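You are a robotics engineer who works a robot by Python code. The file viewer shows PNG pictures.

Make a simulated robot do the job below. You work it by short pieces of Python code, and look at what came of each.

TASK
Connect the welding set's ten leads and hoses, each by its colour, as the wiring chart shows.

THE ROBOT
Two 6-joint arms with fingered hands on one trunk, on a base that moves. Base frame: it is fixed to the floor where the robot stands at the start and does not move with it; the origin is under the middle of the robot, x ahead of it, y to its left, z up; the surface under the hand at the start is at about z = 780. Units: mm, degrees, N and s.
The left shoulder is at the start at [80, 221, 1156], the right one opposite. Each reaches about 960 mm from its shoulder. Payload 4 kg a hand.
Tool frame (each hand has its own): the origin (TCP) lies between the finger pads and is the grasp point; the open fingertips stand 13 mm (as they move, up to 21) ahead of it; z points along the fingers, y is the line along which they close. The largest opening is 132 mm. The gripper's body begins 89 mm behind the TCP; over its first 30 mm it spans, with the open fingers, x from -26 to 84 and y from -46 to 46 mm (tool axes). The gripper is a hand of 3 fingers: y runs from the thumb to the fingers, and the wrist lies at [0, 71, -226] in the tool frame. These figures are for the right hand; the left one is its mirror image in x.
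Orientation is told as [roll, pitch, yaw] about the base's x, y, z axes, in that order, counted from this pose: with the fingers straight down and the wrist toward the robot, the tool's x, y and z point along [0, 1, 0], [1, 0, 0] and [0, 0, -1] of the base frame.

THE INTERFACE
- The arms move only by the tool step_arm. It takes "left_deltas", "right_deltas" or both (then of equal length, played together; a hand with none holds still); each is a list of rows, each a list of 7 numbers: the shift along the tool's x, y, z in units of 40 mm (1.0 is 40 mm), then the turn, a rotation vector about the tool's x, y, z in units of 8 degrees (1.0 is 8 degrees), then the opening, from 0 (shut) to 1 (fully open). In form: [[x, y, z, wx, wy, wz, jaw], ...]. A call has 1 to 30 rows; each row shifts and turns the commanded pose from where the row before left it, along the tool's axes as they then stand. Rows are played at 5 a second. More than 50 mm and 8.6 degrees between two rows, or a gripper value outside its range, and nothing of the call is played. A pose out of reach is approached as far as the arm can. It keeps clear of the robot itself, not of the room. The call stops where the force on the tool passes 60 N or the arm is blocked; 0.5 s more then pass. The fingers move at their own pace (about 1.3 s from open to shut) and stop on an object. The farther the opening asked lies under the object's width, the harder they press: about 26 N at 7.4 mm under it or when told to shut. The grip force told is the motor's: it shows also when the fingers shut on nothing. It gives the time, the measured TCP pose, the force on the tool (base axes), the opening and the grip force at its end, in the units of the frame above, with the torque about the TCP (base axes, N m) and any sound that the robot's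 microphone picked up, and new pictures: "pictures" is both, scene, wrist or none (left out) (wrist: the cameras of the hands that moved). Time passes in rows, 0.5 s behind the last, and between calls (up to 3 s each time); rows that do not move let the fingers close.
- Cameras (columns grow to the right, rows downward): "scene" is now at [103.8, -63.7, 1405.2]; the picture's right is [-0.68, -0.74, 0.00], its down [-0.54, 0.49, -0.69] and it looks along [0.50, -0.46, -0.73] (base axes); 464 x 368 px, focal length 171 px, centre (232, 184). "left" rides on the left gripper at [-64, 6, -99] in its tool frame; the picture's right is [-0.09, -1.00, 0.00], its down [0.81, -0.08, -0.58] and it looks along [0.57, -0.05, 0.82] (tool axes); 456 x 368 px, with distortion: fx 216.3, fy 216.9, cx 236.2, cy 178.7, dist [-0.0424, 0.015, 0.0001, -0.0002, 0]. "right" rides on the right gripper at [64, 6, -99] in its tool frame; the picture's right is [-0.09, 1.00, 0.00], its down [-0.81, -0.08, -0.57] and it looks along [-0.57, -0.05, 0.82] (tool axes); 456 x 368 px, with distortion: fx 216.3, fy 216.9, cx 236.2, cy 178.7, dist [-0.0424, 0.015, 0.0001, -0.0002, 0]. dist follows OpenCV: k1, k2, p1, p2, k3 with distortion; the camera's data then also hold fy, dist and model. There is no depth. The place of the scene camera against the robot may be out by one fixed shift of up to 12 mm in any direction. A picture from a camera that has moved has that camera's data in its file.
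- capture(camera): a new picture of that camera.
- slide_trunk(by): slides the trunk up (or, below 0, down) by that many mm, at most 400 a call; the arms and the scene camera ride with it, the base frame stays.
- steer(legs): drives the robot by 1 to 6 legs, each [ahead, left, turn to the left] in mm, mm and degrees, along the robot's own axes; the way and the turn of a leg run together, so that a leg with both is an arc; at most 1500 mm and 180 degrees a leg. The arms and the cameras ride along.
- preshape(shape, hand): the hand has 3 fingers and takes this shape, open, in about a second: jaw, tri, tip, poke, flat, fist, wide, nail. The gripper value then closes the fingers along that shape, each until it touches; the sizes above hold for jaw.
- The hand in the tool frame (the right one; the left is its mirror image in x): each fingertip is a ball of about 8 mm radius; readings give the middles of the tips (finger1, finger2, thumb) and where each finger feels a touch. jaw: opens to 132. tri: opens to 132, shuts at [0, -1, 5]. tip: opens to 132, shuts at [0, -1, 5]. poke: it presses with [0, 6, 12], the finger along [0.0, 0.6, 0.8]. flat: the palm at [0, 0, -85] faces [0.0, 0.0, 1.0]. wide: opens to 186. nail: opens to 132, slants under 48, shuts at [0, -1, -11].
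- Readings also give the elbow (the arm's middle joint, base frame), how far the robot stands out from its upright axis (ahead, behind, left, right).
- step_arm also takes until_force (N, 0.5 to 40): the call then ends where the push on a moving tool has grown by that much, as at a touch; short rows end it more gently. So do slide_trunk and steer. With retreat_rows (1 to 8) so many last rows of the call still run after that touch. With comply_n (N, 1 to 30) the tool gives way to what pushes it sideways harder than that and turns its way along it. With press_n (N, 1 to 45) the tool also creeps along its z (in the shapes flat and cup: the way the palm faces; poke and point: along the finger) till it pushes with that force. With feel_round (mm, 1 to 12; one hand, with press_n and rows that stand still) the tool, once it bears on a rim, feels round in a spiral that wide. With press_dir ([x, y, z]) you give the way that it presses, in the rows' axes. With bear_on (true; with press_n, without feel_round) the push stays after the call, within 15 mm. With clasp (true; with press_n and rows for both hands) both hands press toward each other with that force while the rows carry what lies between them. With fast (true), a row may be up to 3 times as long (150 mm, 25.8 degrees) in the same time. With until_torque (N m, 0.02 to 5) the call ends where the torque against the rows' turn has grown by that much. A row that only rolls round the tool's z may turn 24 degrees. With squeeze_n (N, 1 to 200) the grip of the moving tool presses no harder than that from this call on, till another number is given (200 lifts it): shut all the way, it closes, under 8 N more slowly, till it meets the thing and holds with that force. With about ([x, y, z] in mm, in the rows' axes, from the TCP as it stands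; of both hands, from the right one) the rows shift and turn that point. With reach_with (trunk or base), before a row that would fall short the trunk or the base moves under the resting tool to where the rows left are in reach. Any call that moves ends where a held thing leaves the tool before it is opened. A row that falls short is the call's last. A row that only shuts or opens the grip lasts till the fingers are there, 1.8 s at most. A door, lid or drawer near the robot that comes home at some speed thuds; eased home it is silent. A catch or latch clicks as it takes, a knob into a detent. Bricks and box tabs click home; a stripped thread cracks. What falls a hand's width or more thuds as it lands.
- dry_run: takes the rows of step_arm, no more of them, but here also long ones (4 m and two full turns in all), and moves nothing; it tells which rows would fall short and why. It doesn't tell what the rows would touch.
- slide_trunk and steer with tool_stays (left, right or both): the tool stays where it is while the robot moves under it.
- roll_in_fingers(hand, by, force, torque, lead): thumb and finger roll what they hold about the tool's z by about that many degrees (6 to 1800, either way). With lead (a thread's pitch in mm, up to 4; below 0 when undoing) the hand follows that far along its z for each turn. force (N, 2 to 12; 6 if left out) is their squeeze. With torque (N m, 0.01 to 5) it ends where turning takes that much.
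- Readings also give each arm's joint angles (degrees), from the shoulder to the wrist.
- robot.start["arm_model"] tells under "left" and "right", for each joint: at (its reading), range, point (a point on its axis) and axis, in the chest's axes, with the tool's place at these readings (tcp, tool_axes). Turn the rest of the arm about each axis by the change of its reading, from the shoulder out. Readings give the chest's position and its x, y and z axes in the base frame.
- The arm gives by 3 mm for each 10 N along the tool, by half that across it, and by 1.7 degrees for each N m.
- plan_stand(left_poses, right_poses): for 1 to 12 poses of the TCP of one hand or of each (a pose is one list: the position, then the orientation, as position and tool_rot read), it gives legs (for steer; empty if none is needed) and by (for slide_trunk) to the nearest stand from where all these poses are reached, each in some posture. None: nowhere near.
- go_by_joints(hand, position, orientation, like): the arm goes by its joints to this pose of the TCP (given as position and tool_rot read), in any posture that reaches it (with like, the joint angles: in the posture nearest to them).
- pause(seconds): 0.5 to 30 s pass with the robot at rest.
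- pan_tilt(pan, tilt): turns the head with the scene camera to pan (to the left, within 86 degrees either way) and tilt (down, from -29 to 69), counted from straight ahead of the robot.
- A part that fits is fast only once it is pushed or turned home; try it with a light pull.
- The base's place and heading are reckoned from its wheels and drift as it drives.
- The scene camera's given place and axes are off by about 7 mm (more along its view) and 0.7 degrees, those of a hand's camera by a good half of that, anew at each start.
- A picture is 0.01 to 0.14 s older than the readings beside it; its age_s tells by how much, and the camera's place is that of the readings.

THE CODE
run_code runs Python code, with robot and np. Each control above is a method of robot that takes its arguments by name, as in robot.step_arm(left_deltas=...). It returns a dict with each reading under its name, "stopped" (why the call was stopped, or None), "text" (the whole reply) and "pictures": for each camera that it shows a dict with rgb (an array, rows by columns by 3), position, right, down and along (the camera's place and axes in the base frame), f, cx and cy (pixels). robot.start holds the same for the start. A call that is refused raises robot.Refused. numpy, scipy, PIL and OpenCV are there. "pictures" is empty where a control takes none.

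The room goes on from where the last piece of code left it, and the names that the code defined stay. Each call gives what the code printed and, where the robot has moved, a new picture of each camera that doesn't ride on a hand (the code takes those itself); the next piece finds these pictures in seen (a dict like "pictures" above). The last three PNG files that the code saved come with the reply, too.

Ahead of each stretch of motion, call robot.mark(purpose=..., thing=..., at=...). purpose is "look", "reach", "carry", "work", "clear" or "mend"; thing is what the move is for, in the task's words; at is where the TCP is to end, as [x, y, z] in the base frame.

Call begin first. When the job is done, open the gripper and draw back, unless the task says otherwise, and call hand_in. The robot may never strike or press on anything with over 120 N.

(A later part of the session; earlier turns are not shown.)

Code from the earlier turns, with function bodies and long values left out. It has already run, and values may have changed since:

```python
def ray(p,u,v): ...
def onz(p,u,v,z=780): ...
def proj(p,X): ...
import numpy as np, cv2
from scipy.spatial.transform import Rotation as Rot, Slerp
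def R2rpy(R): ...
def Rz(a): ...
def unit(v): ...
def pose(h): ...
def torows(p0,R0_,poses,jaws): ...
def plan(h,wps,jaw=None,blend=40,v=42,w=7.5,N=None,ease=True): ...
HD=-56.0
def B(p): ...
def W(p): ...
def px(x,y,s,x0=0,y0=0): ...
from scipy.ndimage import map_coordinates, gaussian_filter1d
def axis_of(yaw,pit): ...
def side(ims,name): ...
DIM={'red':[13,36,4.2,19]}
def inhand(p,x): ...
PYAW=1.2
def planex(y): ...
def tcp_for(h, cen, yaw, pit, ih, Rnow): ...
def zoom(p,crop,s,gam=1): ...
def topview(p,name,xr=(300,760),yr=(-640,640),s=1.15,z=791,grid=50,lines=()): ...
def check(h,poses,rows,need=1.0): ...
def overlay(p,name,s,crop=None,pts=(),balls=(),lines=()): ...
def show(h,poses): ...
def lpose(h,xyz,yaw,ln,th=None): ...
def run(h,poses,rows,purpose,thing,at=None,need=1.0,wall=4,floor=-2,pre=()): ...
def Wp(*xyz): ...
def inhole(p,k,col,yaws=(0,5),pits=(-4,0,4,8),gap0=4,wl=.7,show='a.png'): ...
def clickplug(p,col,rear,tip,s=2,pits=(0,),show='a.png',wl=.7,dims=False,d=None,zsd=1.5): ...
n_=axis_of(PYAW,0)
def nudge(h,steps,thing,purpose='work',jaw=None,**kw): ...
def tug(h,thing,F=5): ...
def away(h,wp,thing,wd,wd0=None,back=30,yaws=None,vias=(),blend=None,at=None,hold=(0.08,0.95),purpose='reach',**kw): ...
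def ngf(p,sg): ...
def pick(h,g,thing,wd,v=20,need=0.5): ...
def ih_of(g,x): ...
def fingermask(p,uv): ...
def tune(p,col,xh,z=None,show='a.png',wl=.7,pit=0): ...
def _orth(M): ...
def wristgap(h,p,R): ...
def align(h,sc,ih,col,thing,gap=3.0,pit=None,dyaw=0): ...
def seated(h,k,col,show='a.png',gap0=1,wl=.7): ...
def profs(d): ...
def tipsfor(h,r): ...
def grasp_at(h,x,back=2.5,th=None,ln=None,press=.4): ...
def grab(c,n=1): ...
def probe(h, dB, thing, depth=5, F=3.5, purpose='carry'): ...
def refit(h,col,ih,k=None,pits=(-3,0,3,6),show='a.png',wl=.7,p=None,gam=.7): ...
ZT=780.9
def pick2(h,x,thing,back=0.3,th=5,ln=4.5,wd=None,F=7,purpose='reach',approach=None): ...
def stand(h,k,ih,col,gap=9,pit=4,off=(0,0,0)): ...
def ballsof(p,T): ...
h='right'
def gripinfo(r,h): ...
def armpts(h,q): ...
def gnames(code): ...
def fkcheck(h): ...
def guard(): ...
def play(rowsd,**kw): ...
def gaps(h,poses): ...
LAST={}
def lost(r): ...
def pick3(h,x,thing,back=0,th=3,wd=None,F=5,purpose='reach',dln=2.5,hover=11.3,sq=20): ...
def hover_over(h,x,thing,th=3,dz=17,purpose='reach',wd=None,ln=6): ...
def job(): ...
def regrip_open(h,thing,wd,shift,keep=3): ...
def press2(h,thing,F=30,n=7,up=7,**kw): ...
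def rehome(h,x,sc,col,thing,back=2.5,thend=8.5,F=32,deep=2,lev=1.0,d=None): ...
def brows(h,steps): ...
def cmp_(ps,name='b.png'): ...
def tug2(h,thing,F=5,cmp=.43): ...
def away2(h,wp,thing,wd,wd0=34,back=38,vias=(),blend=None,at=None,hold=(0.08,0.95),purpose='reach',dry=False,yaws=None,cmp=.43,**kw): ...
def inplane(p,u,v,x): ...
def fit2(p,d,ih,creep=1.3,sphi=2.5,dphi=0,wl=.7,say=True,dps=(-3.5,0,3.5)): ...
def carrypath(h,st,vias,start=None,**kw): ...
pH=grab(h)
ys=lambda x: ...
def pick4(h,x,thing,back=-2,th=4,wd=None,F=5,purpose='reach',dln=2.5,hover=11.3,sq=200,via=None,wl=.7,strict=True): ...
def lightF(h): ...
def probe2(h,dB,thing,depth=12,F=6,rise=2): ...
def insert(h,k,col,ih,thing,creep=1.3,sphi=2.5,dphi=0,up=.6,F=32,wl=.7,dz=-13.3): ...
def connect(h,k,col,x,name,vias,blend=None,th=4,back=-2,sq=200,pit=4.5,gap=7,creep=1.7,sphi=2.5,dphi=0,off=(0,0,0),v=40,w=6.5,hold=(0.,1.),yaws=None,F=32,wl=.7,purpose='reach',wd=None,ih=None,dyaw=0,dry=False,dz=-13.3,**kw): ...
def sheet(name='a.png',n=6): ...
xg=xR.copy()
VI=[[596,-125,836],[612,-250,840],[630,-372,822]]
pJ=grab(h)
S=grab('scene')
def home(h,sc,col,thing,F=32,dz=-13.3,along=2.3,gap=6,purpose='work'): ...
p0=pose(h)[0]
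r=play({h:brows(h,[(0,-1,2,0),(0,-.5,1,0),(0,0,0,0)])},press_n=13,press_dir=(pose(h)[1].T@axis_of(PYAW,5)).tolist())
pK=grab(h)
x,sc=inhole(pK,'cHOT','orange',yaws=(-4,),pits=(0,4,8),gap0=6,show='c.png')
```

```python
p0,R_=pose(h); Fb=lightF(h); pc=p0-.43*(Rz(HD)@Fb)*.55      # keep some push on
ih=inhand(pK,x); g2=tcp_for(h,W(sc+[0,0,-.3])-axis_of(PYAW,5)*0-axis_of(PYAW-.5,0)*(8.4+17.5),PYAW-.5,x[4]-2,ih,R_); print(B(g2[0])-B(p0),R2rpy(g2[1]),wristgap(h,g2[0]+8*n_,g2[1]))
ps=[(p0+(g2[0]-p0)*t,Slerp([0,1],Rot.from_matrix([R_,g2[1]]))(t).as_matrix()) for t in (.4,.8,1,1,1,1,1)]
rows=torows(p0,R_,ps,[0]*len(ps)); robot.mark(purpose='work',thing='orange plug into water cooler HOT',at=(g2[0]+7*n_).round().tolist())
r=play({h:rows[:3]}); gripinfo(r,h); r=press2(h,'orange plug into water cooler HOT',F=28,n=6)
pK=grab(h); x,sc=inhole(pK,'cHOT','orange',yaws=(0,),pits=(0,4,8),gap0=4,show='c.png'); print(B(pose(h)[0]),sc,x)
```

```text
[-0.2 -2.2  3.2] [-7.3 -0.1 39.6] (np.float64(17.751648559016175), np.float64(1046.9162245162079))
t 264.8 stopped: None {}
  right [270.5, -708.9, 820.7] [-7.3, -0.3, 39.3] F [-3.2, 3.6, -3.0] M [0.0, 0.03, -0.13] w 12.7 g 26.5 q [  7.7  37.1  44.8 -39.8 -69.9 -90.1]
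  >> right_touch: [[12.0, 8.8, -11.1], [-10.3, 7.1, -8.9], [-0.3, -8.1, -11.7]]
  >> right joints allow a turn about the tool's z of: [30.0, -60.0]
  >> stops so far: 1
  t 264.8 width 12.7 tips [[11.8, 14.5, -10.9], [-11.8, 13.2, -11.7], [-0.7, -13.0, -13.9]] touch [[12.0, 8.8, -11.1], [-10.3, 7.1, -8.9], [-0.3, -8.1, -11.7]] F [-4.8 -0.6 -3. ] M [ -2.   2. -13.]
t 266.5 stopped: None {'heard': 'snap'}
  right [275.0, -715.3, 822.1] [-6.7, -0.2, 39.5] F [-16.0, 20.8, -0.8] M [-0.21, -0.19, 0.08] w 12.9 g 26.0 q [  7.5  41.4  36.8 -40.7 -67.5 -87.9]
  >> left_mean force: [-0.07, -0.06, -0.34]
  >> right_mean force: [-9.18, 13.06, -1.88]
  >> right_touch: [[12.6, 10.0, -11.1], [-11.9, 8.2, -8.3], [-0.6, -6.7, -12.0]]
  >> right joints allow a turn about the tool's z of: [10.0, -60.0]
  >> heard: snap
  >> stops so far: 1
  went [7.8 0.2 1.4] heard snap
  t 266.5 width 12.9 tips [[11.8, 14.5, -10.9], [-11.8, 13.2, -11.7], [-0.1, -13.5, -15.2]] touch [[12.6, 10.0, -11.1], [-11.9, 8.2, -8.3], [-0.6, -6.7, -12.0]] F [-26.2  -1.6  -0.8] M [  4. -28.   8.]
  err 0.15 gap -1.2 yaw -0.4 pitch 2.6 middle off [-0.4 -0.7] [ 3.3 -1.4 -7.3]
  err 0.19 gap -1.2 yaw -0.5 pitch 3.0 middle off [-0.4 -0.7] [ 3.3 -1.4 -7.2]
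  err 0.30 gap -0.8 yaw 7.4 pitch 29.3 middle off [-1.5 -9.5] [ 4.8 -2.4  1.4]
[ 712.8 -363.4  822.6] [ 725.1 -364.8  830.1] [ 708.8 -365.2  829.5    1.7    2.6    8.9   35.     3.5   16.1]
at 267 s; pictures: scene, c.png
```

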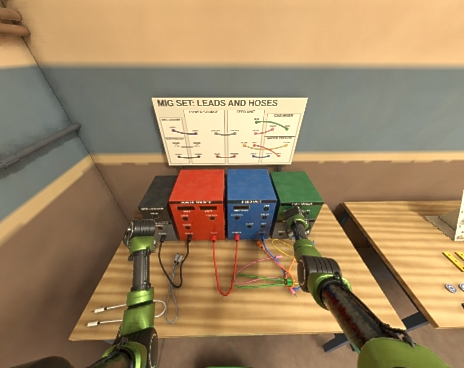

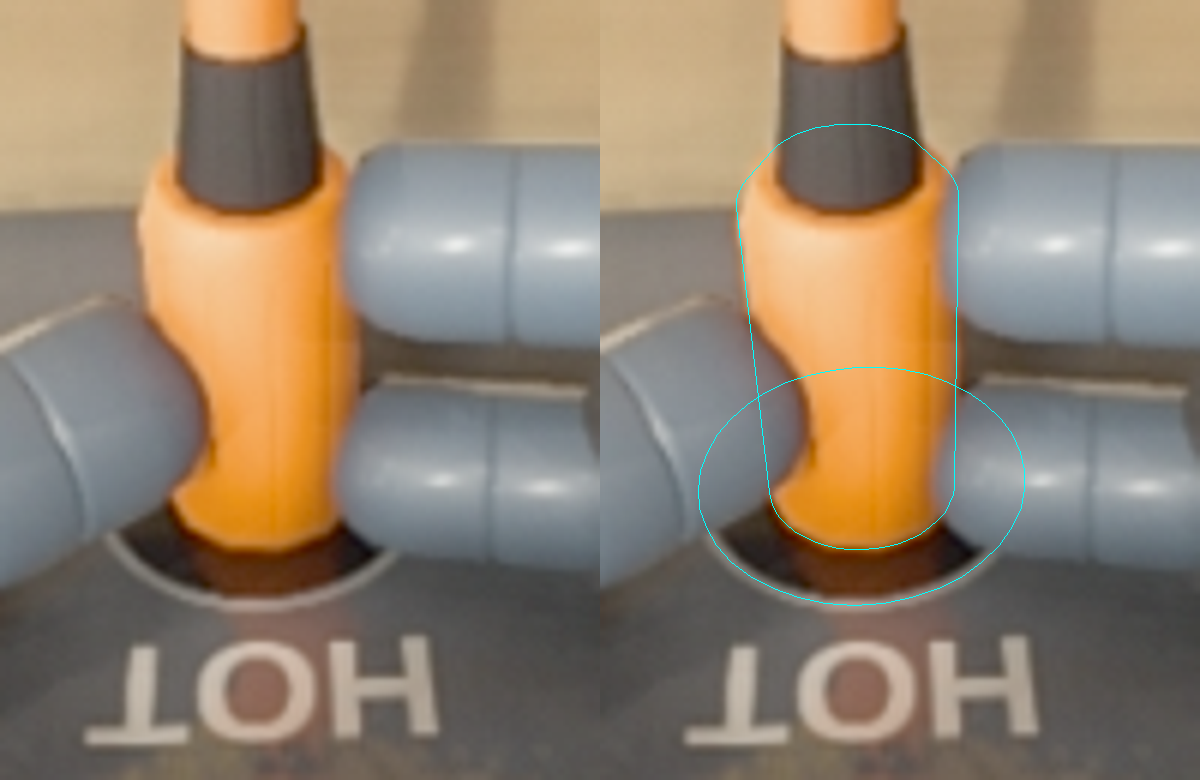

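```python
r,Fp=tug2(h,'orange plug in water cooler HOT',F=9)
pK=grab(h); S=grab('scene'); topview(S,'b.png',xr=(300,740),yr=(-520,100),s=2.4); side([overlay(pK,None,2.2)],'a.png')
```

```text
t 267.4 stopped: None {}
  right [275.0, -714.9, 823.2] [-7.3, -0.2, 39.6] F [-1.3, -4.6, -3.9] M [0.09, -0.01, -0.07] w 12.7 g 25.6 q [  7.7  38.3  42.9 -40.  -69.2 -89.5]
  >> right_touch: [[12.0, 8.3, -10.8], [-10.5, 7.8, -7.1], [-0.3, -8.3, -12.6]]
  >> right joints allow a turn about the tool's z of: [20.0, -60.0]
  >> stops so far: 1
  pull: commanded 15.2, went [-1.   0.4  0.6] F [ 3.1 -3.7 -3.9] width 12.7
at 267 s; pictures: scene, b.png, a.png
```

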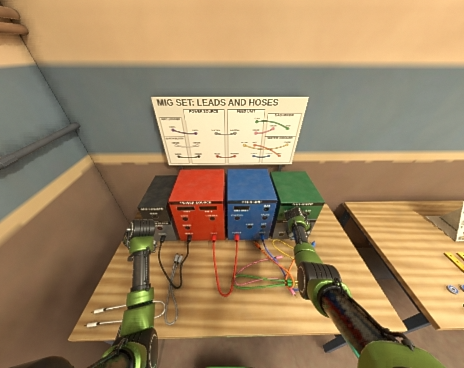

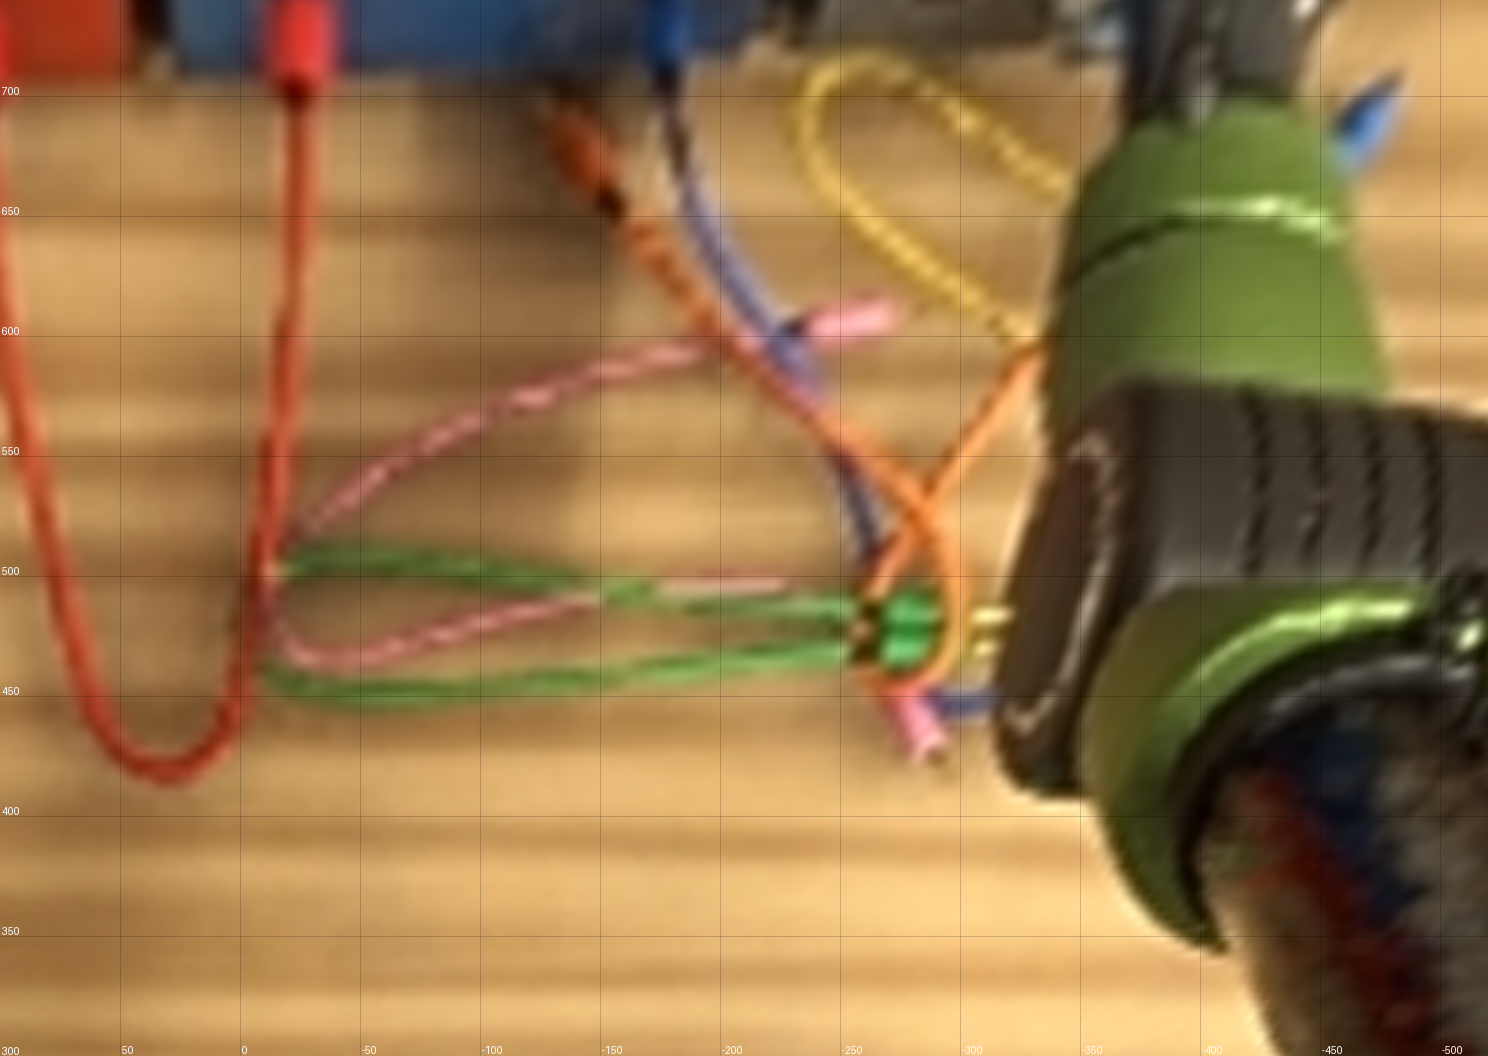

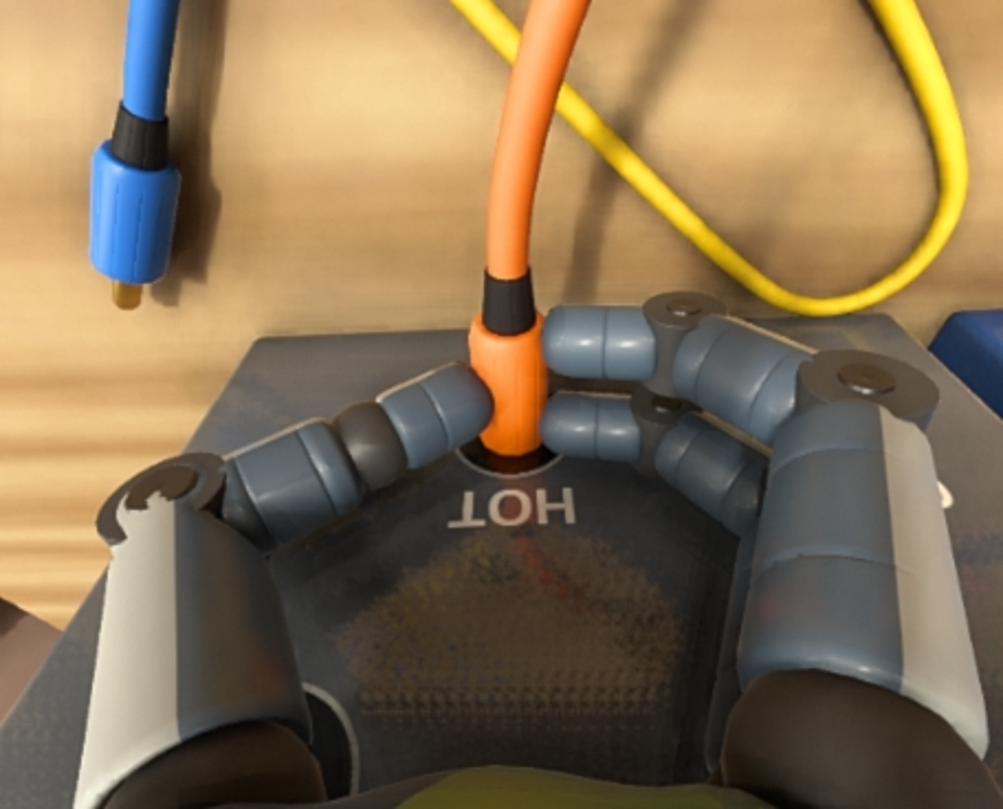

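```python
wp=lpose(h,[630,-135,868],32,0,8)
ps=away2(h,wp,'orange plug, second end',28,dry=True,back=44,hold=(0.15,1.0))
r=away2(h,wp,'orange plug, second end',28,back=44,hold=(0.15,1.0),at=W([670,-140,781]).round().tolist())
pL=grab(h); S=grab('scene'); topview(S,'b.png',xr=(300,740),yr=(-520,100),s=2.4); side([overlay(pL,None,2.5)],'a.png')
```

```text
max lean 0   wrist gap 26
[[ 697  676  667  658  649  640  633  630]
 [-363 -344 -303 -263 -222 -182 -149 -135]
 [ 844  867  867  867  868  868  868  868]
 [  -7   -7   -8   -8   -8   -8   -8   -8]
 [   0    0    0    0    0    0    0    0]
 [  96   97  102  107  113  118  121  122]
 [   5   28   37   40   42   45   48   50]
 [  12   12    7    5    5    5    5    5]
 [  48   72   72   72   72   72   72   72]]
  max lean 0   wrist gap 26
clear of units 5, bench 48; right margin 33.6 end q [ -15.   19.   82.  -36.  -81. -105.]
t 270.9 stopped: None {}
  right [417.1, -518.2, 866.4] [-7.8, 0.4, 66.0] F [0.3, -0.5, 0.2] M [0.0, 0.0, 0.02] w 27.5 g 0.0 q [ -14.7   18.1   82.5  -36.5  -81.5 -105. ]
  >> right joints allow a turn about the tool's z of: [60.0, -60.0]
  >> stops so far: 1
  bench [ 628.1 -135.3  866.4] aim [ 630. -135.  868.] 9 rows
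at 271 s; pictures: scene, b.png, a.png
```

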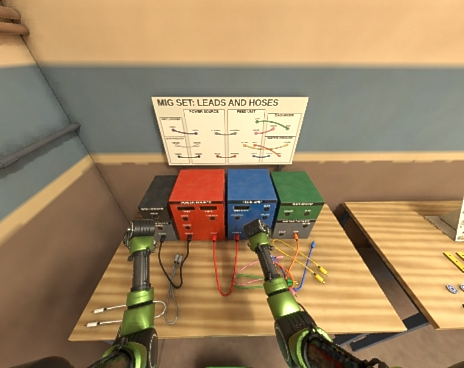

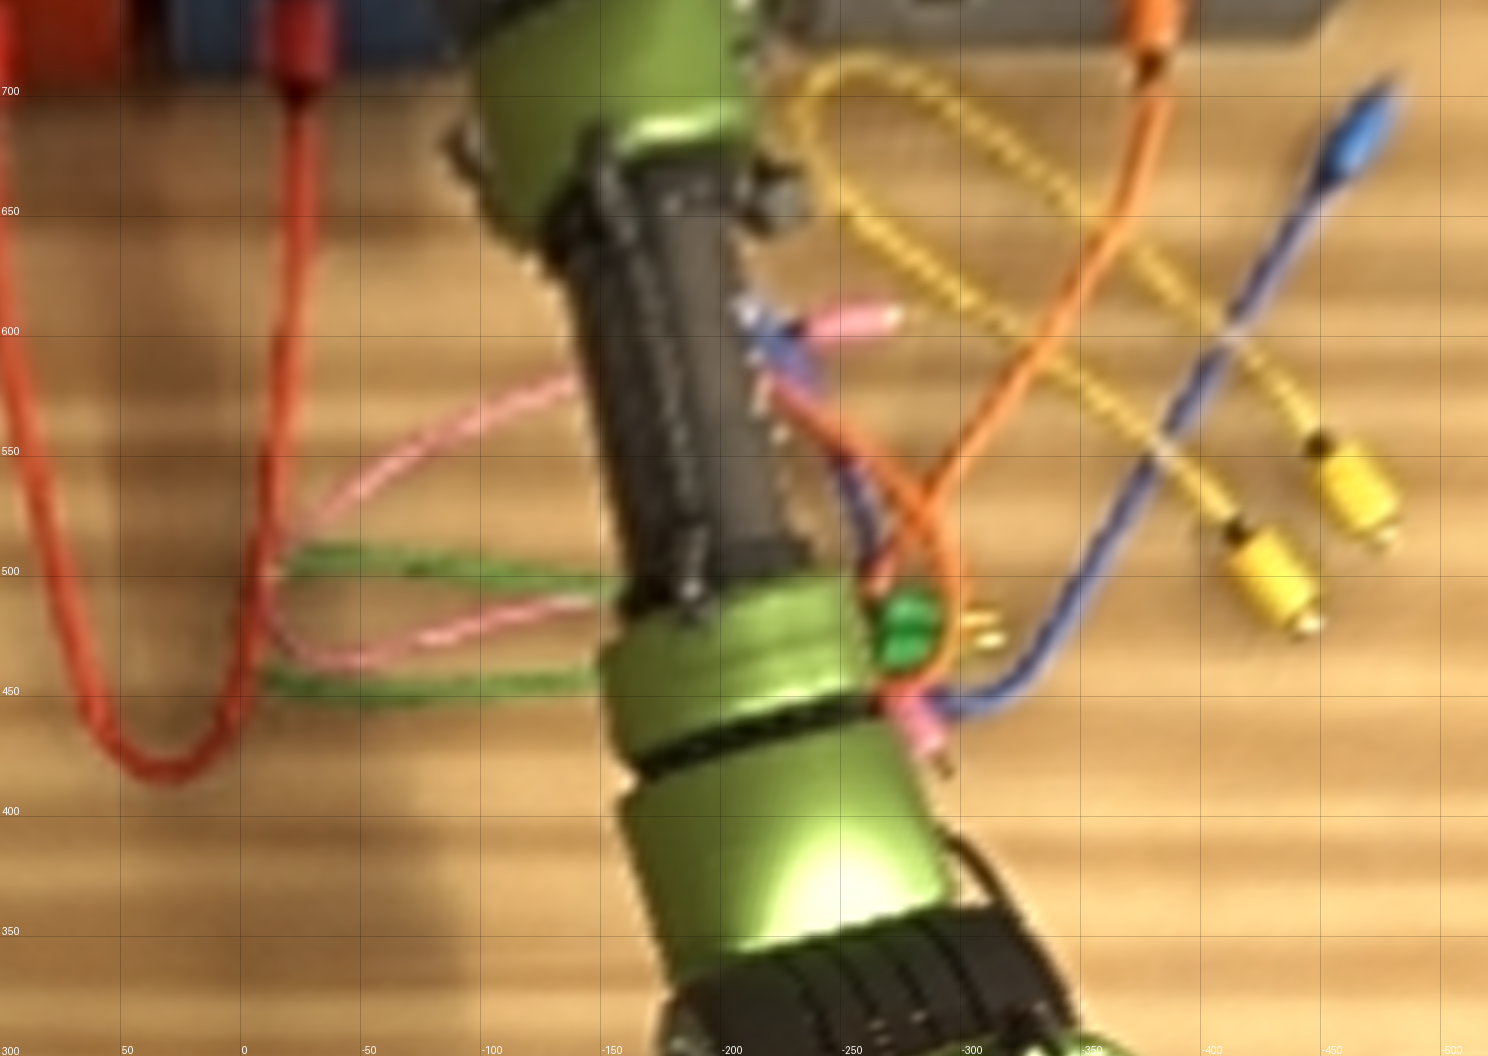

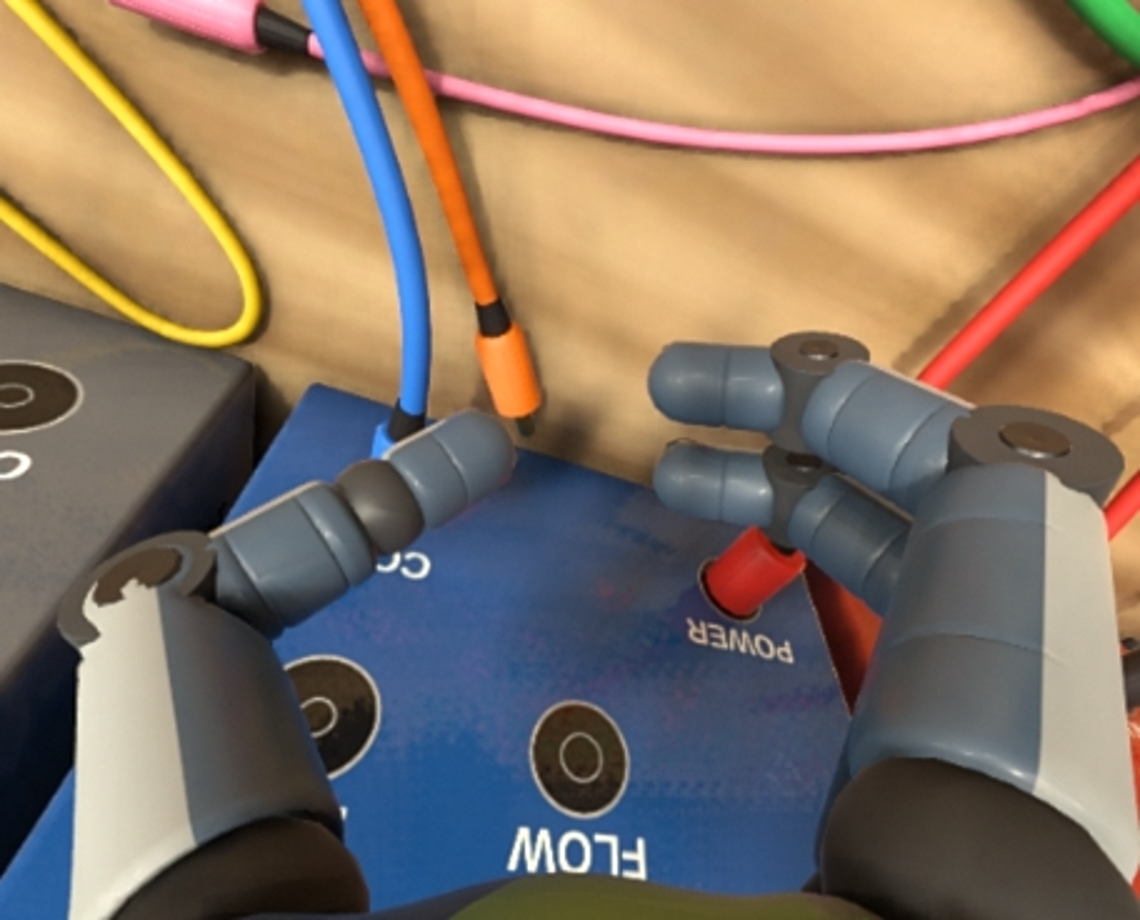

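```python
xL=clickplug(pL,'orange',(494,330),(528,435),s=2.5,pits=(0,-4,-8),show='a.png',zsd=8)
def raypts(p,u,v,s,hs=(4,10,20,30,40,50)):
    o,d=ray(p,*px(u,v,s)); return np.array([B(o+d*(ZT+hh-o[2])/d[2]) for hh in hs])
cam=B(S['position']); print('scene cam',cam)
def seen_at(P): return cam[:2]+(P[:,:2]-cam[:2])*((791-cam[2])/(P[:,2]-cam[2]))[:,None]
for nm,u,v in [('or',378,5),('or',412,80),('or',450,195),('or',486,295),('bl',325,5),('bl',375,140),('bl',408,260),('bl',413,400)]:
    P_=raypts(pL,u,v,2.5); print(nm,u,v,[(int(a[2]-ZT),int(b[0]),int(b[1])) for a,b in zip(P_,seen_at(P_))])
print([B(onz(pL,*px(u,v,2.5),ZT+3)).round() for u,v in ((260,22),(600,122),(860,143),(1135,95))])
```

```text
orange [ 677.3 -145.9  788.    35.4    0.     8.9   35.     3.5   16.1] err 0.15 click length 50.7
orange [ 677.  -145.9  788.9   34.1   -4.     8.9   35.     3.5   16.1] err 0.11 click length 53.2
orange [ 676.9 -145.7  789.6   32.8   -8.     8.9   35.     3.5   16.1] err 0.11 click length 55.8
scene cam [ 127.9    2.1 1677.3]
or 378 5 [(4, 586, -213), (10, 588, -212), (20, 591, -212), (30, 595, -212), (40, 599, -212), (50, 602, -212)]
or 412 80 [(4, 598, -201), (10, 600, -201), (20, 603, -202), (30, 606, -202), (40, 609, -203), (50, 612, -203)]
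or 450 195 [(4, 623, -183), (10, 624, -183), (20, 625, -185), (30, 627, -186), (40, 629, -188), (50, 631, -189)]
or 486 295 [(4, 650, -161), (10, 650, -163), (20, 650, -165), (30, 651, -168), (40, 651, -170), (50, 651, -173)]
bl 325 5 [(4, 592, -225), (10, 594, -224), (20, 597, -224), (30, 600, -223), (40, 603, -222), (50, 607, -222)]
bl 375 140 [(4, 617, -207), (10, 619, -207), (20, 621, -207), (30, 622, -207), (40, 624, -207), (50, 627, -208)]
bl 408 260 [(4, 649, -189), (10, 649, -190), (20, 650, -191), (30, 650, -192), (40, 651, -193), (50, 651, -194)]
bl 413 400 [(4, 707, -173), (10, 705, -174), (20, 703, -176), (30, 701, -178), (40, 698, -179), (50, 696, -181)]
[array([ 607., -242.,  784.]), array([ 588., -152.,  784.]), array([558., -81., 784.]), array([514., -20., 784.])]
at 271 s; pictures: a.png
```

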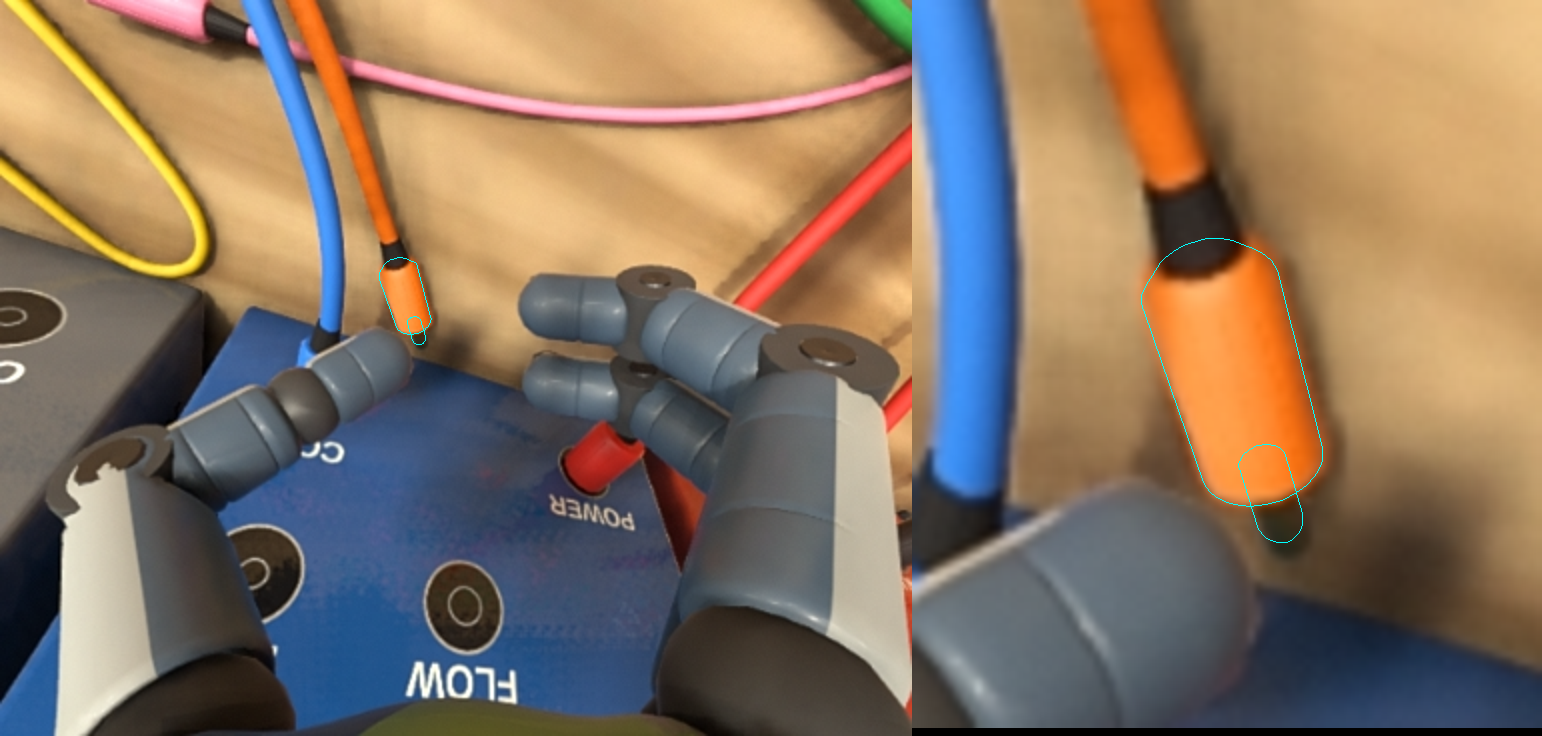

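```python
def cablepts(p,seeds,dia,s=2.5,chan=None):
    rgb=p['rgb'].astype(float); out=[]
    for (u,v,du,dv) in seeds:
        c=np.array(px(u,v,s)); t=unit(np.array([du,dv],float)); n=np.array([-t[1],t[0]]); k=np.linspace(-14,14,113)
        prof=np.mean([[map_coordinates(rgb[...,j],[(c+o*t)[1]+k*n[1],(c+o*t)[0]+k*n[0]],order=1,mode='nearest') for j in range(3)] for o in (-1,0,1)],0).T
        f=chan(prof/prof.sum(1,keepdims=True)); i0=48+f[48:65].argmax(); hi=np.median(f[i0-5:i0+6]); e=[]
        for sg in (-1,1):
            lo=np.min(f[:i0]) if sg<0 else np.min(f[i0:]); lo=np.percentile(f[:i0] if sg<0 else f[i0:],20); i=i0
            while 0<i<112 and f[i]>(hi+lo)/2: i+=sg
            e.append(k[i])
        o,d1=ray(p,*(c+e[0]*n)); o,d2=ray(p,*(c+e[1]*n)); a=np.arccos(unit(d1)@unit(d2)); P_=B(o+unit(d1+d2)*dia/2/np.sin(a/2)); out.append(P_); print('  ',(u,v),'w %.1f'%(e[1]-e[0]),P_.round(),'h %.0f'%(P_[2]-ZT))
    return np.array(out)
print('orange'); Po=cablepts(pL,[(381,12,.4,1),(400,55,.4,1),(428,130,.35,1),(450,195,.35,1),(478,275,.35,1)],7.7,chan=lambda q:q[:,0])
print('blue'); Pb=cablepts(pL,[(327,12,.35,1),(362,110,.38,1),(392,195,.35,1),(411,280,.12,1),(414,380,-.1,1)],7.7,chan=lambda q:q[:,2])
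side([zoom(S,(255,255,300,300),18,.8)],'a.png')
```

```text
orange
   (381, 12) w 15.0 [ 584. -205.  819.] h 38
   (400, 55) w 14.0 [ 591. -201.  815.] h 34
   (428, 130) w 12.2 [ 605. -192.  806.] h 25
   (450, 195) w 11.0 [ 620. -183.  801.] h 20
   (478, 275) w 10.5 [ 635. -168.  809.] h 28
blue
   (327, 12) w 14.5 [ 591. -218.  813.] h 32
   (362, 110) w 13.5 [ 605. -206.  817.] h 36
   (392, 195) w 13.0 [ 618. -194.  824.] h 43
   (411, 280) w 11.5 [ 640. -185.  819.] h 38
   (414, 380) w 11.0 [ 664. -175.  830.] h 49
at 271 s; pictures: a.png
```

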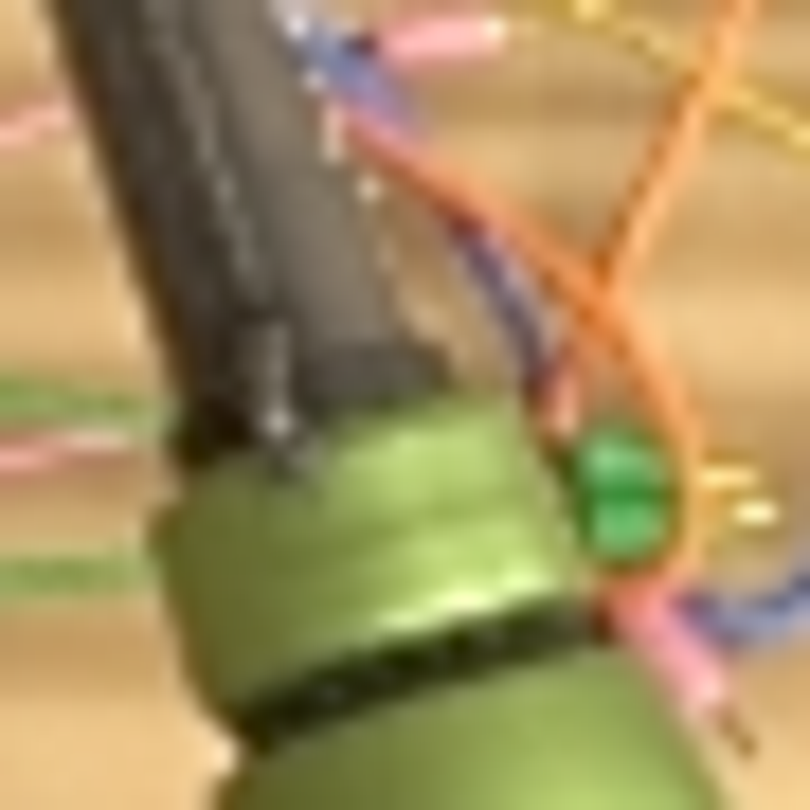

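```python
e_=np.array([.62,-.78,0]); Ps=np.array([612,-188,0.]); Rk_=lpose(h,[0,0,0],38,0,4)[1]; WD=76
def tcpT(T,hh,wd=WD,R=Rk_,zt=4): return W([T[0],T[1],ZT+hh])-R@np.array([0,-(wd/2+8.6),zt])
wp=(tcpT(Ps-26*e_,38),Rk_); poses,rows=plan(h,[wp],jaw=WD/132,v=24,w=5)
for rw in rows: rw[6]=WD/132
show(h,poses); r=run(h,poses,rows,'mend','orange cable, draw it clear of the blue plug',at=wp[0].round().tolist()); gripinfo(r,h)
pM=grab(h); side([overlay(pM,None,2.5)],'a.png')
```

```text
[[ 619  602  586  573  567]
 [-135 -134 -133 -132 -131]
 [ 860  848  837  827  823]
 [  -7   -6   -5   -4   -4]
 [   0    0    0    0    0]
 [ 123  125  126  127  128]
 [  60   74   89  101  106]
 [   5    5    5    5    5]
 [  65   53   41   32   28]]
clear of units 60, bench 28; right margin 34.1 end q [ -17.   11.   86.  -36.  -79. -108.]
t 272.7 stopped: None {}
  right [386.4, -465.0, 823.9] [-4.4, 0.1, 71.9] F [0.4, -0.4, -0.2] M [0.0, 0.0, 0.0] w 75.9 g 0.1 q [ -17.2   10.    86.7  -36.4  -78.9 -107.3]
  >> right joints allow a turn about the tool's z of: [60.0, -50.0]
  >> stops so far: 1
  bench [ 566.9 -131.   823.9] aim [ 567.  -131.2  822.9] 5 rows
  t 272.7 width 75.9 tips [[11.5, 45.7, 4.1], [-12.1, 44.3, 5.2], [-0.4, -47.1, 3.8]] touch None F [ 0.6  0.1 -0.2] M [0. 0. 0.]
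at 273 s; pictures: scene, a.png
```

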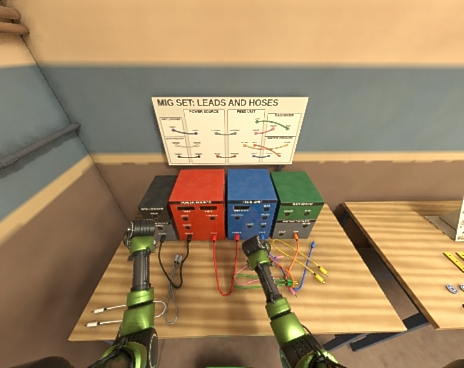

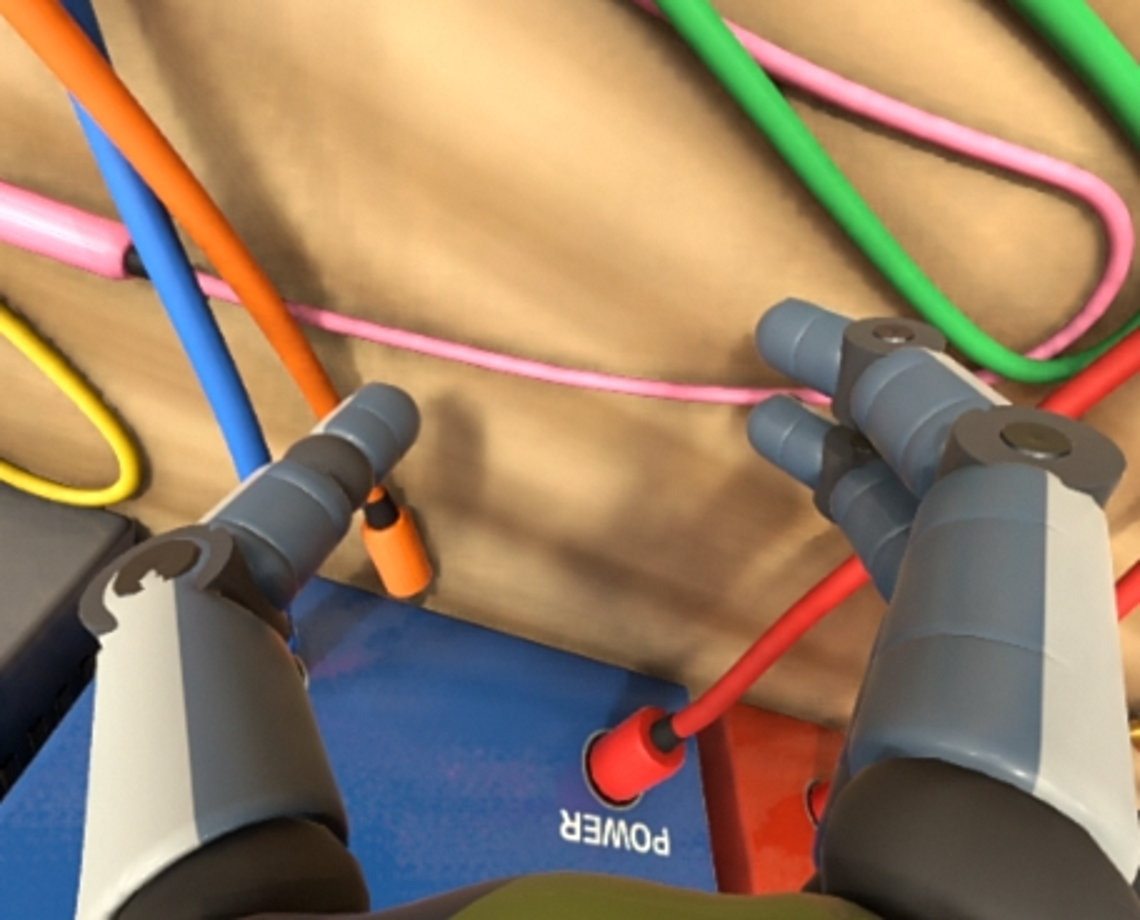

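```python
def tricable(pa,pts,pb,poly,s=2.5):
    poly=np.array([px(u,v,s) for u,v in poly]); t=np.linspace(0,len(poly)-1,400); D=np.c_[np.interp(t,range(len(poly)),poly[:,0]),np.interp(t,range(len(poly)),poly[:,1])]; out=[]
    for u,v in pts:
        o,d=ray(pa,*px(u,v,s)); hs=np.arange(0,90,.5); X=np.array([o+d*(ZT+hh-o[2])/d[2] for hh in hs]); uv=proj(pb,X)[0]
        dist=np.linalg.norm(uv[:,None]-D[None],axis=2).min(1); i=dist.argmin(); out.append(B(X[i])); print('  ',B(X[i]).round(),'h %.0f'%hs[i],'miss %.1f'%dist[i])
    return np.array(out)
print('orange'); Po=tricable(pL,[(378,5),(412,80),(432,140),(450,195),(470,255)],pM,[(20,0),(110,112),(190,203),(262,303),(328,410),(378,495)])
print('blue'); Pb=tricable(pL,[(325,5),(358,100),(385,175),(403,240)],pM,[(72,0),(95,130),(140,215),(180,295),(220,385),(255,470),(275,530)])
```

```text
orange
   [ 586. -209.  806.] h 26 miss 0.2
   [ 597. -199.  805.] h 24 miss 0.1
   [ 609. -191.  801.] h 20 miss 0.2
   [ 622. -183.  797.] h 16 miss 0.0
   [ 639. -173.  792.] h 12 miss 0.1
blue
   [ 589. -216.  817.] h 36 miss 0.2
   [ 602. -206.  820.] h 40 miss 0.1
   [ 613. -196.  825.] h 44 miss 0.1
   [ 625. -188.  827.] h 46 miss 0.2
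at 273 s; pictures: none, as the robot has not moved
```

```python
Ps=np.array([615,-187,0.]); Rk2=lpose(h,[0,0,0],48,4,4)[1]; Rk1=lpose(h,[0,0,0],40,1,4)[1]
Rm_=lambda t:Slerp([0,1],Rot.from_matrix([Rk1,Rk2]))(t).as_matrix()
ps=[(tcpT(Ps-14*e_,37),Rk_),(tcpT(Ps+2*e_,36),Rk_),(tcpT(Ps+13*e_,33),Rk_),(tcpT(Ps+15*e_,23,R=Rk1),Rk1),(tcpT(Ps+14*e_,16,R=Rk1),Rk1)]; js=[WD]*5
for t,wd in ((.15,72),(.4,66),(.68,60),(.9,55),(1,52)):
    T_=Ps+14*e_+t*(np.array([603,-122,0])-(Ps+14*e_)); ps.append((tcpT(T_,15-2*t,wd,Rm_(t)),Rm_(t))); js.append(wd)
rows=torows(*pose(h),ps,[j/132 for j in js]); check(h,ps,rows,.5)
robot.mark(purpose='mend',thing='orange cable, draw it clear of the blue plug',at=ps[-1][0].round().tolist()); r=play({h:rows}); gripinfo(r,h)
pN=grab(h); side([overlay(pN,None,2.5)],'a.png'); print(B(pose(h)[0]))
```

```text
right margin 37.4 end q [ -18.   14.   79.  -30.  -72. -114.]
t 275.4 stopped: None {}
  right [418.7, -457.1, 800.4] [-4.1, -4.2, 82.1] F [-0.7, -0.7, 0.1] M [0.02, 0.01, 0.03] w 52.9 g 0.0 q [ -17.6   13.    79.6  -30.1  -72.2 -114.4]
  >> right joints allow a turn about the tool's z of: [90.0, -40.0]
  >> stops so far: 1
  t 275.4 width 52.9 tips [[11.8, 32.1, -6.1], [-11.4, 32.0, -7.1], [0.3, -31.8, -9.0]] touch None F [ 0.2 -1.   0.1] M [0. 2. 3.]
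[ 578.6 -100.   800.5]
at 276 s; pictures: scene, a.png
```

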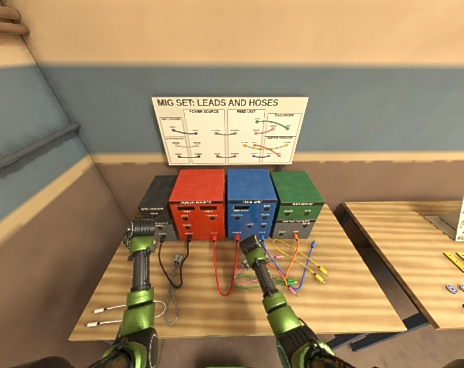

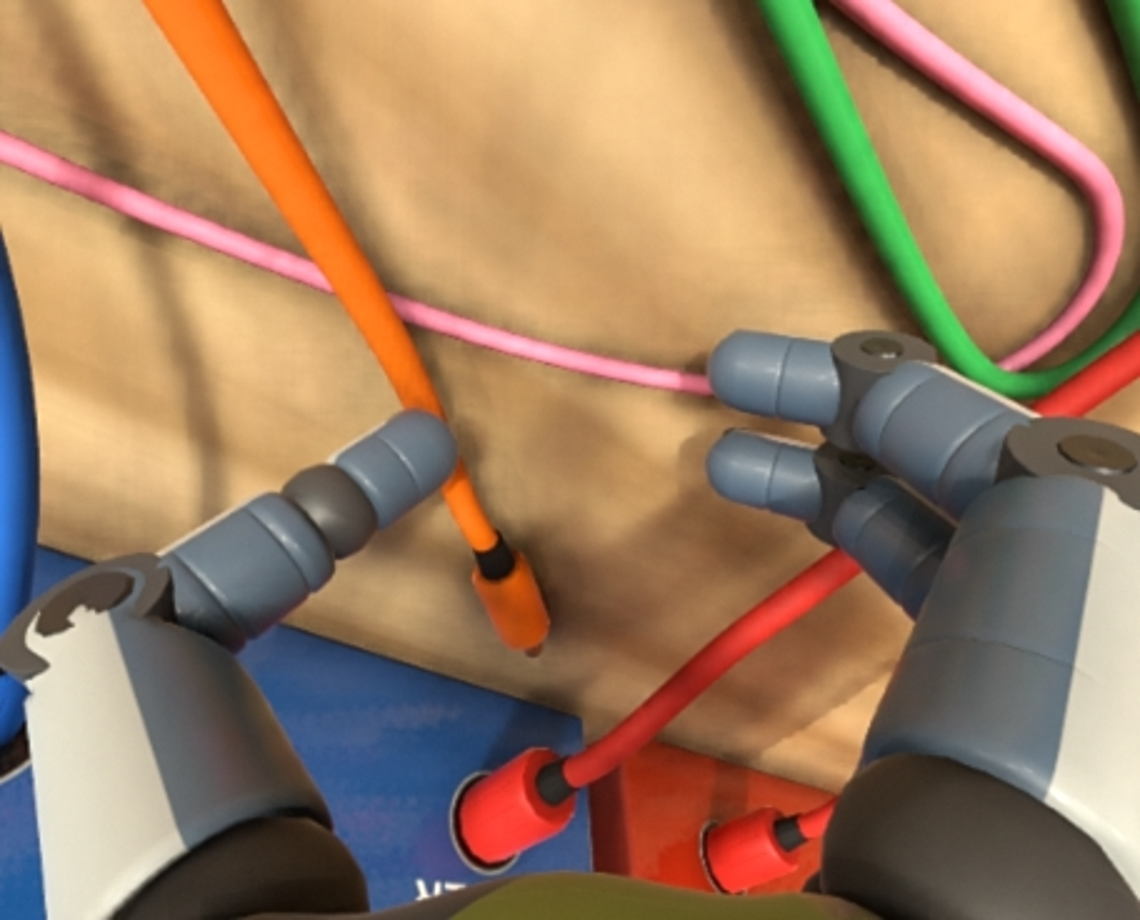

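```python
xL=clickplug(pN,'orange',(497,570),(534,657),s=2.5,pits=(0,-4,-8),show='a.png',zsd=2)
print([B(onz(pN,*px(u,v,2.5),ZT+hh)).round() for u,v,hh in ((600,760,49),(700,668,46),(800,600,40),(850,565,37))])
```

```text
orange [653.4 -65.2 788.8  52.2   0.    8.9  35.    3.5  16.1] err 0.10 click length 52.7
orange [653.1 -65.  789.6  50.6  -4.    8.9  35.    3.5  16.1] err 0.16 click length 57.7
orange [654.2 -63.7 789.6  49.1  -8.    8.9  35.    3.5  16.1] err 0.16 click length 62.8
[array([658., -25., 830.]), array([606., -38., 827.]), array([576., -32., 821.]), array([561., -29., 818.])]
at 276 s; pictures: a.png
```

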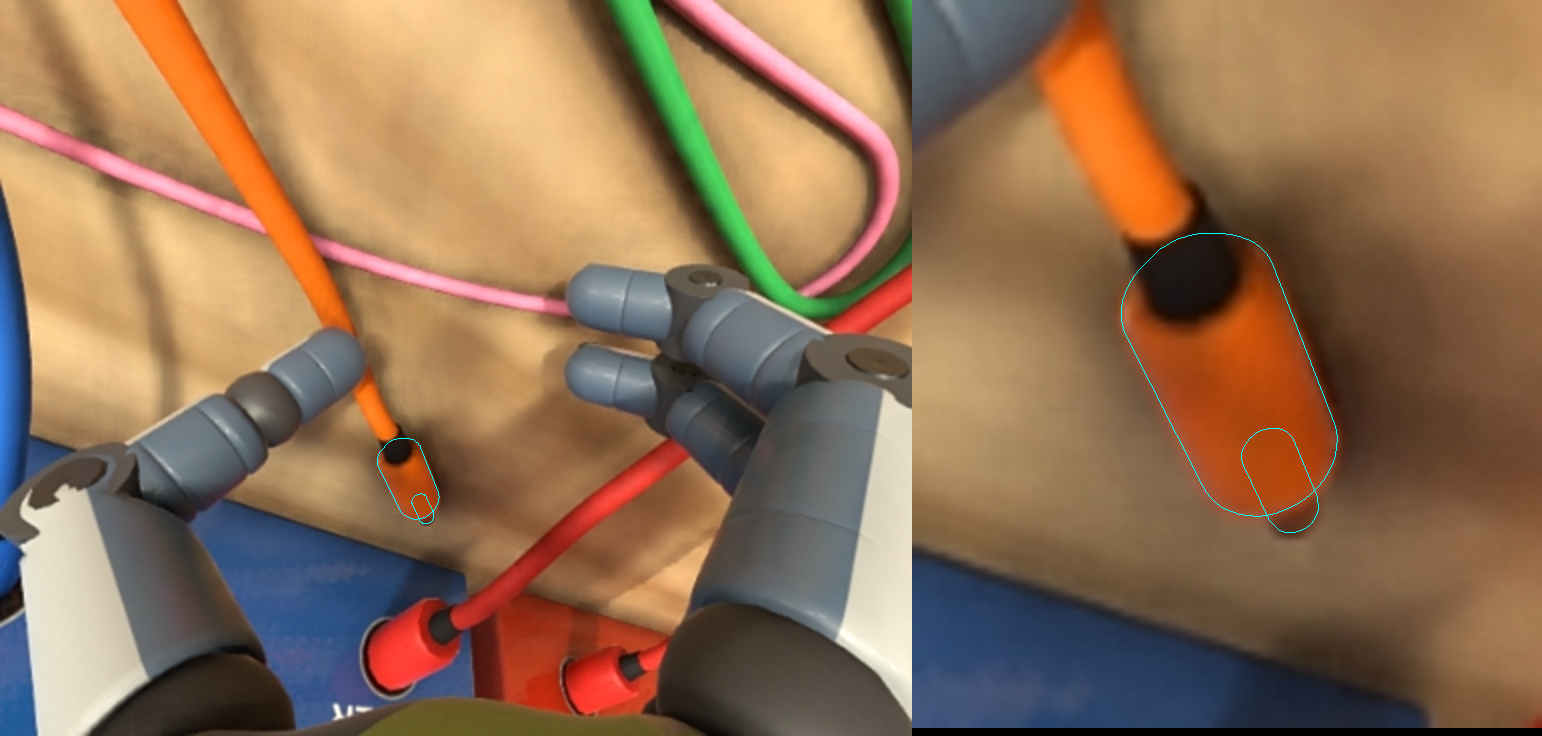

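```python
for nm,u,v,x_ in [('MP centre',150,570,12),('MP edge a',58,620,12),('MP edge b',215,560,12),('MP edge c',185,533,12),('PIP centre',1035,437,23),('PIP edge a',1124,470,23),('PIP edge b',950,440,23),('DIP c',820,350,20),('DIP e',870,352,20),('IP ball',378,505,0),('IP edge',350,468,0)]:
    print(nm,inplane(pH,*px(u,v,2.5),x_).round(1))
def nailballs(wd=26):
    k=(wd-27.6)/2; L=[]
    for sx in (12,-12):
        ch=[((sx,22+k,-11.2),8.3),((sx,39+k*.95,-13),9),((sx,54+k*.7,-44),12),((sx,35,-90),12)]; L.append(ch)
    L.append([((0,-22.6-k,-12.2),8.3),((0,-40-k*.9,-22),10),((0,-64-k*.7,-46),13),((0,-35,-92),13)])
    P,Rr_=[],[]
    for ch in L:
        for (a,ra),(b,rb) in zip(ch[:-1],ch[1:]):
            for t in np.linspace(0,1,6): P.append(np.array(a)*(1-t)+np.array(b)*t); Rr_.append(ra*(1-t)+rb*t)
    return np.array(P),np.array(Rr_)
P_,Rr_=nailballs(27.6); overlay(pH,'a.png',2.5,balls=[(pH['tcp']+pH['R']@a,b) for a,b in zip(P_[::5],Rr_[::5])]+[(pH['tcp']+pH['R']@a,b) for a,b in zip(P_[5::6],Rr_[5::6])])
def poly(pts,n=12): pts=np.array(pts,float); t=np.linspace(0,len(pts)-1,n*len(pts)); return np.array([np.interp(t,range(len(pts)),pts[:,j]) for j in range(pts.shape[1])]).T
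redL=poly([(547,-10,809,5.4),(612,-18,815,5.4),(650,-21,826,5.4),(680,-22,829,6.5),(682,-22,830,12.6),(715,-22,830,12.6)])
blueL=poly([(589,-216,817,3.9),(625,-188,827,3.9),(670,-173,829,4),(686,-170,830,8.9),(719,-169.5,830,8.9)])
def clr(h,g,obs,wd=24):
    P,R_=nailballs(wd); P=P*([1,1,1]); X=np.array([B(g[0]+g[1]@a) for a in P])
    return [round(float((np.linalg.norm(X[:,None]-o[None,:,:3],axis=2)-R_[:,None]-o[None,:,3]).min()),1) for o in obs]+[round(float((np.array([planex(y) for y in X[:,1]])-X[:,0]-R_).min()),1)]
for X_,Y_ in ((653,-65),(657,-73),(660,-80),(662,-86),(665,-93)):
    print(X_,Y_,[(yw,clr(h,grasp_at(h,np.r_[X_,Y_,789.7,yw,0,DIM['orange']],back=-2,th=5,ln=5),[redL,blueL])) for yw in (30,36,42,48)])
```

```text
MP centre [ 12.  -63.5 -49.2]
MP edge a [ 12.  -71.  -57.5]
MP edge b [ 12.  -54.  -47.9]
MP edge c [ 12.  -62.9 -41.5]
PIP centre [ 23.   58.3 -47.6]
PIP edge a [ 23.   63.5 -54.9]
PIP edge b [ 23.   48.2 -46.9]
DIP c [ 20.   43.7 -13.4]
DIP e [ 20.   51.7 -15.8]
IP ball [  0.  -41.1 -23.5]
IP edge [  0.  -51.7 -10.4]
653 -65 [(30, [-14.6, 27.0, 21.1]), (36, [-15.3, 30.3, 15.1]), (42, [-13.3, 34.2, 9.5]), (48, [-9.9, 38.8, 4.3])]
657 -73 [(30, [-11.4, 19.2, 17.4]), (36, [-8.9, 22.5, 11.4]), (42, [-5.8, 26.4, 5.8]), (48, [-2.6, 30.9, 0.6])]
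660 -80 [(30, [-5.7, 12.5, 14.6]), (36, [-3.1, 15.7, 8.6]), (42, [-0.1, 19.6, 3.0]), (48, [3.4, 24.1, -2.1])]
662 -86 [(30, [-0.1, 6.9, 12.9]), (36, [2.4, 10.1, 6.9]), (42, [5.4, 13.9, 1.2]), (48, [8.8, 18.3, -3.9])]
665 -93 [(30, [6.6, 0.7, 10.1]), (36, [9.0, 3.7, 4.1]), (42, [11.9, 7.3, -1.5]), (48, [15.3, 11.6, -6.7])]
at 276 s; pictures: a.png
```

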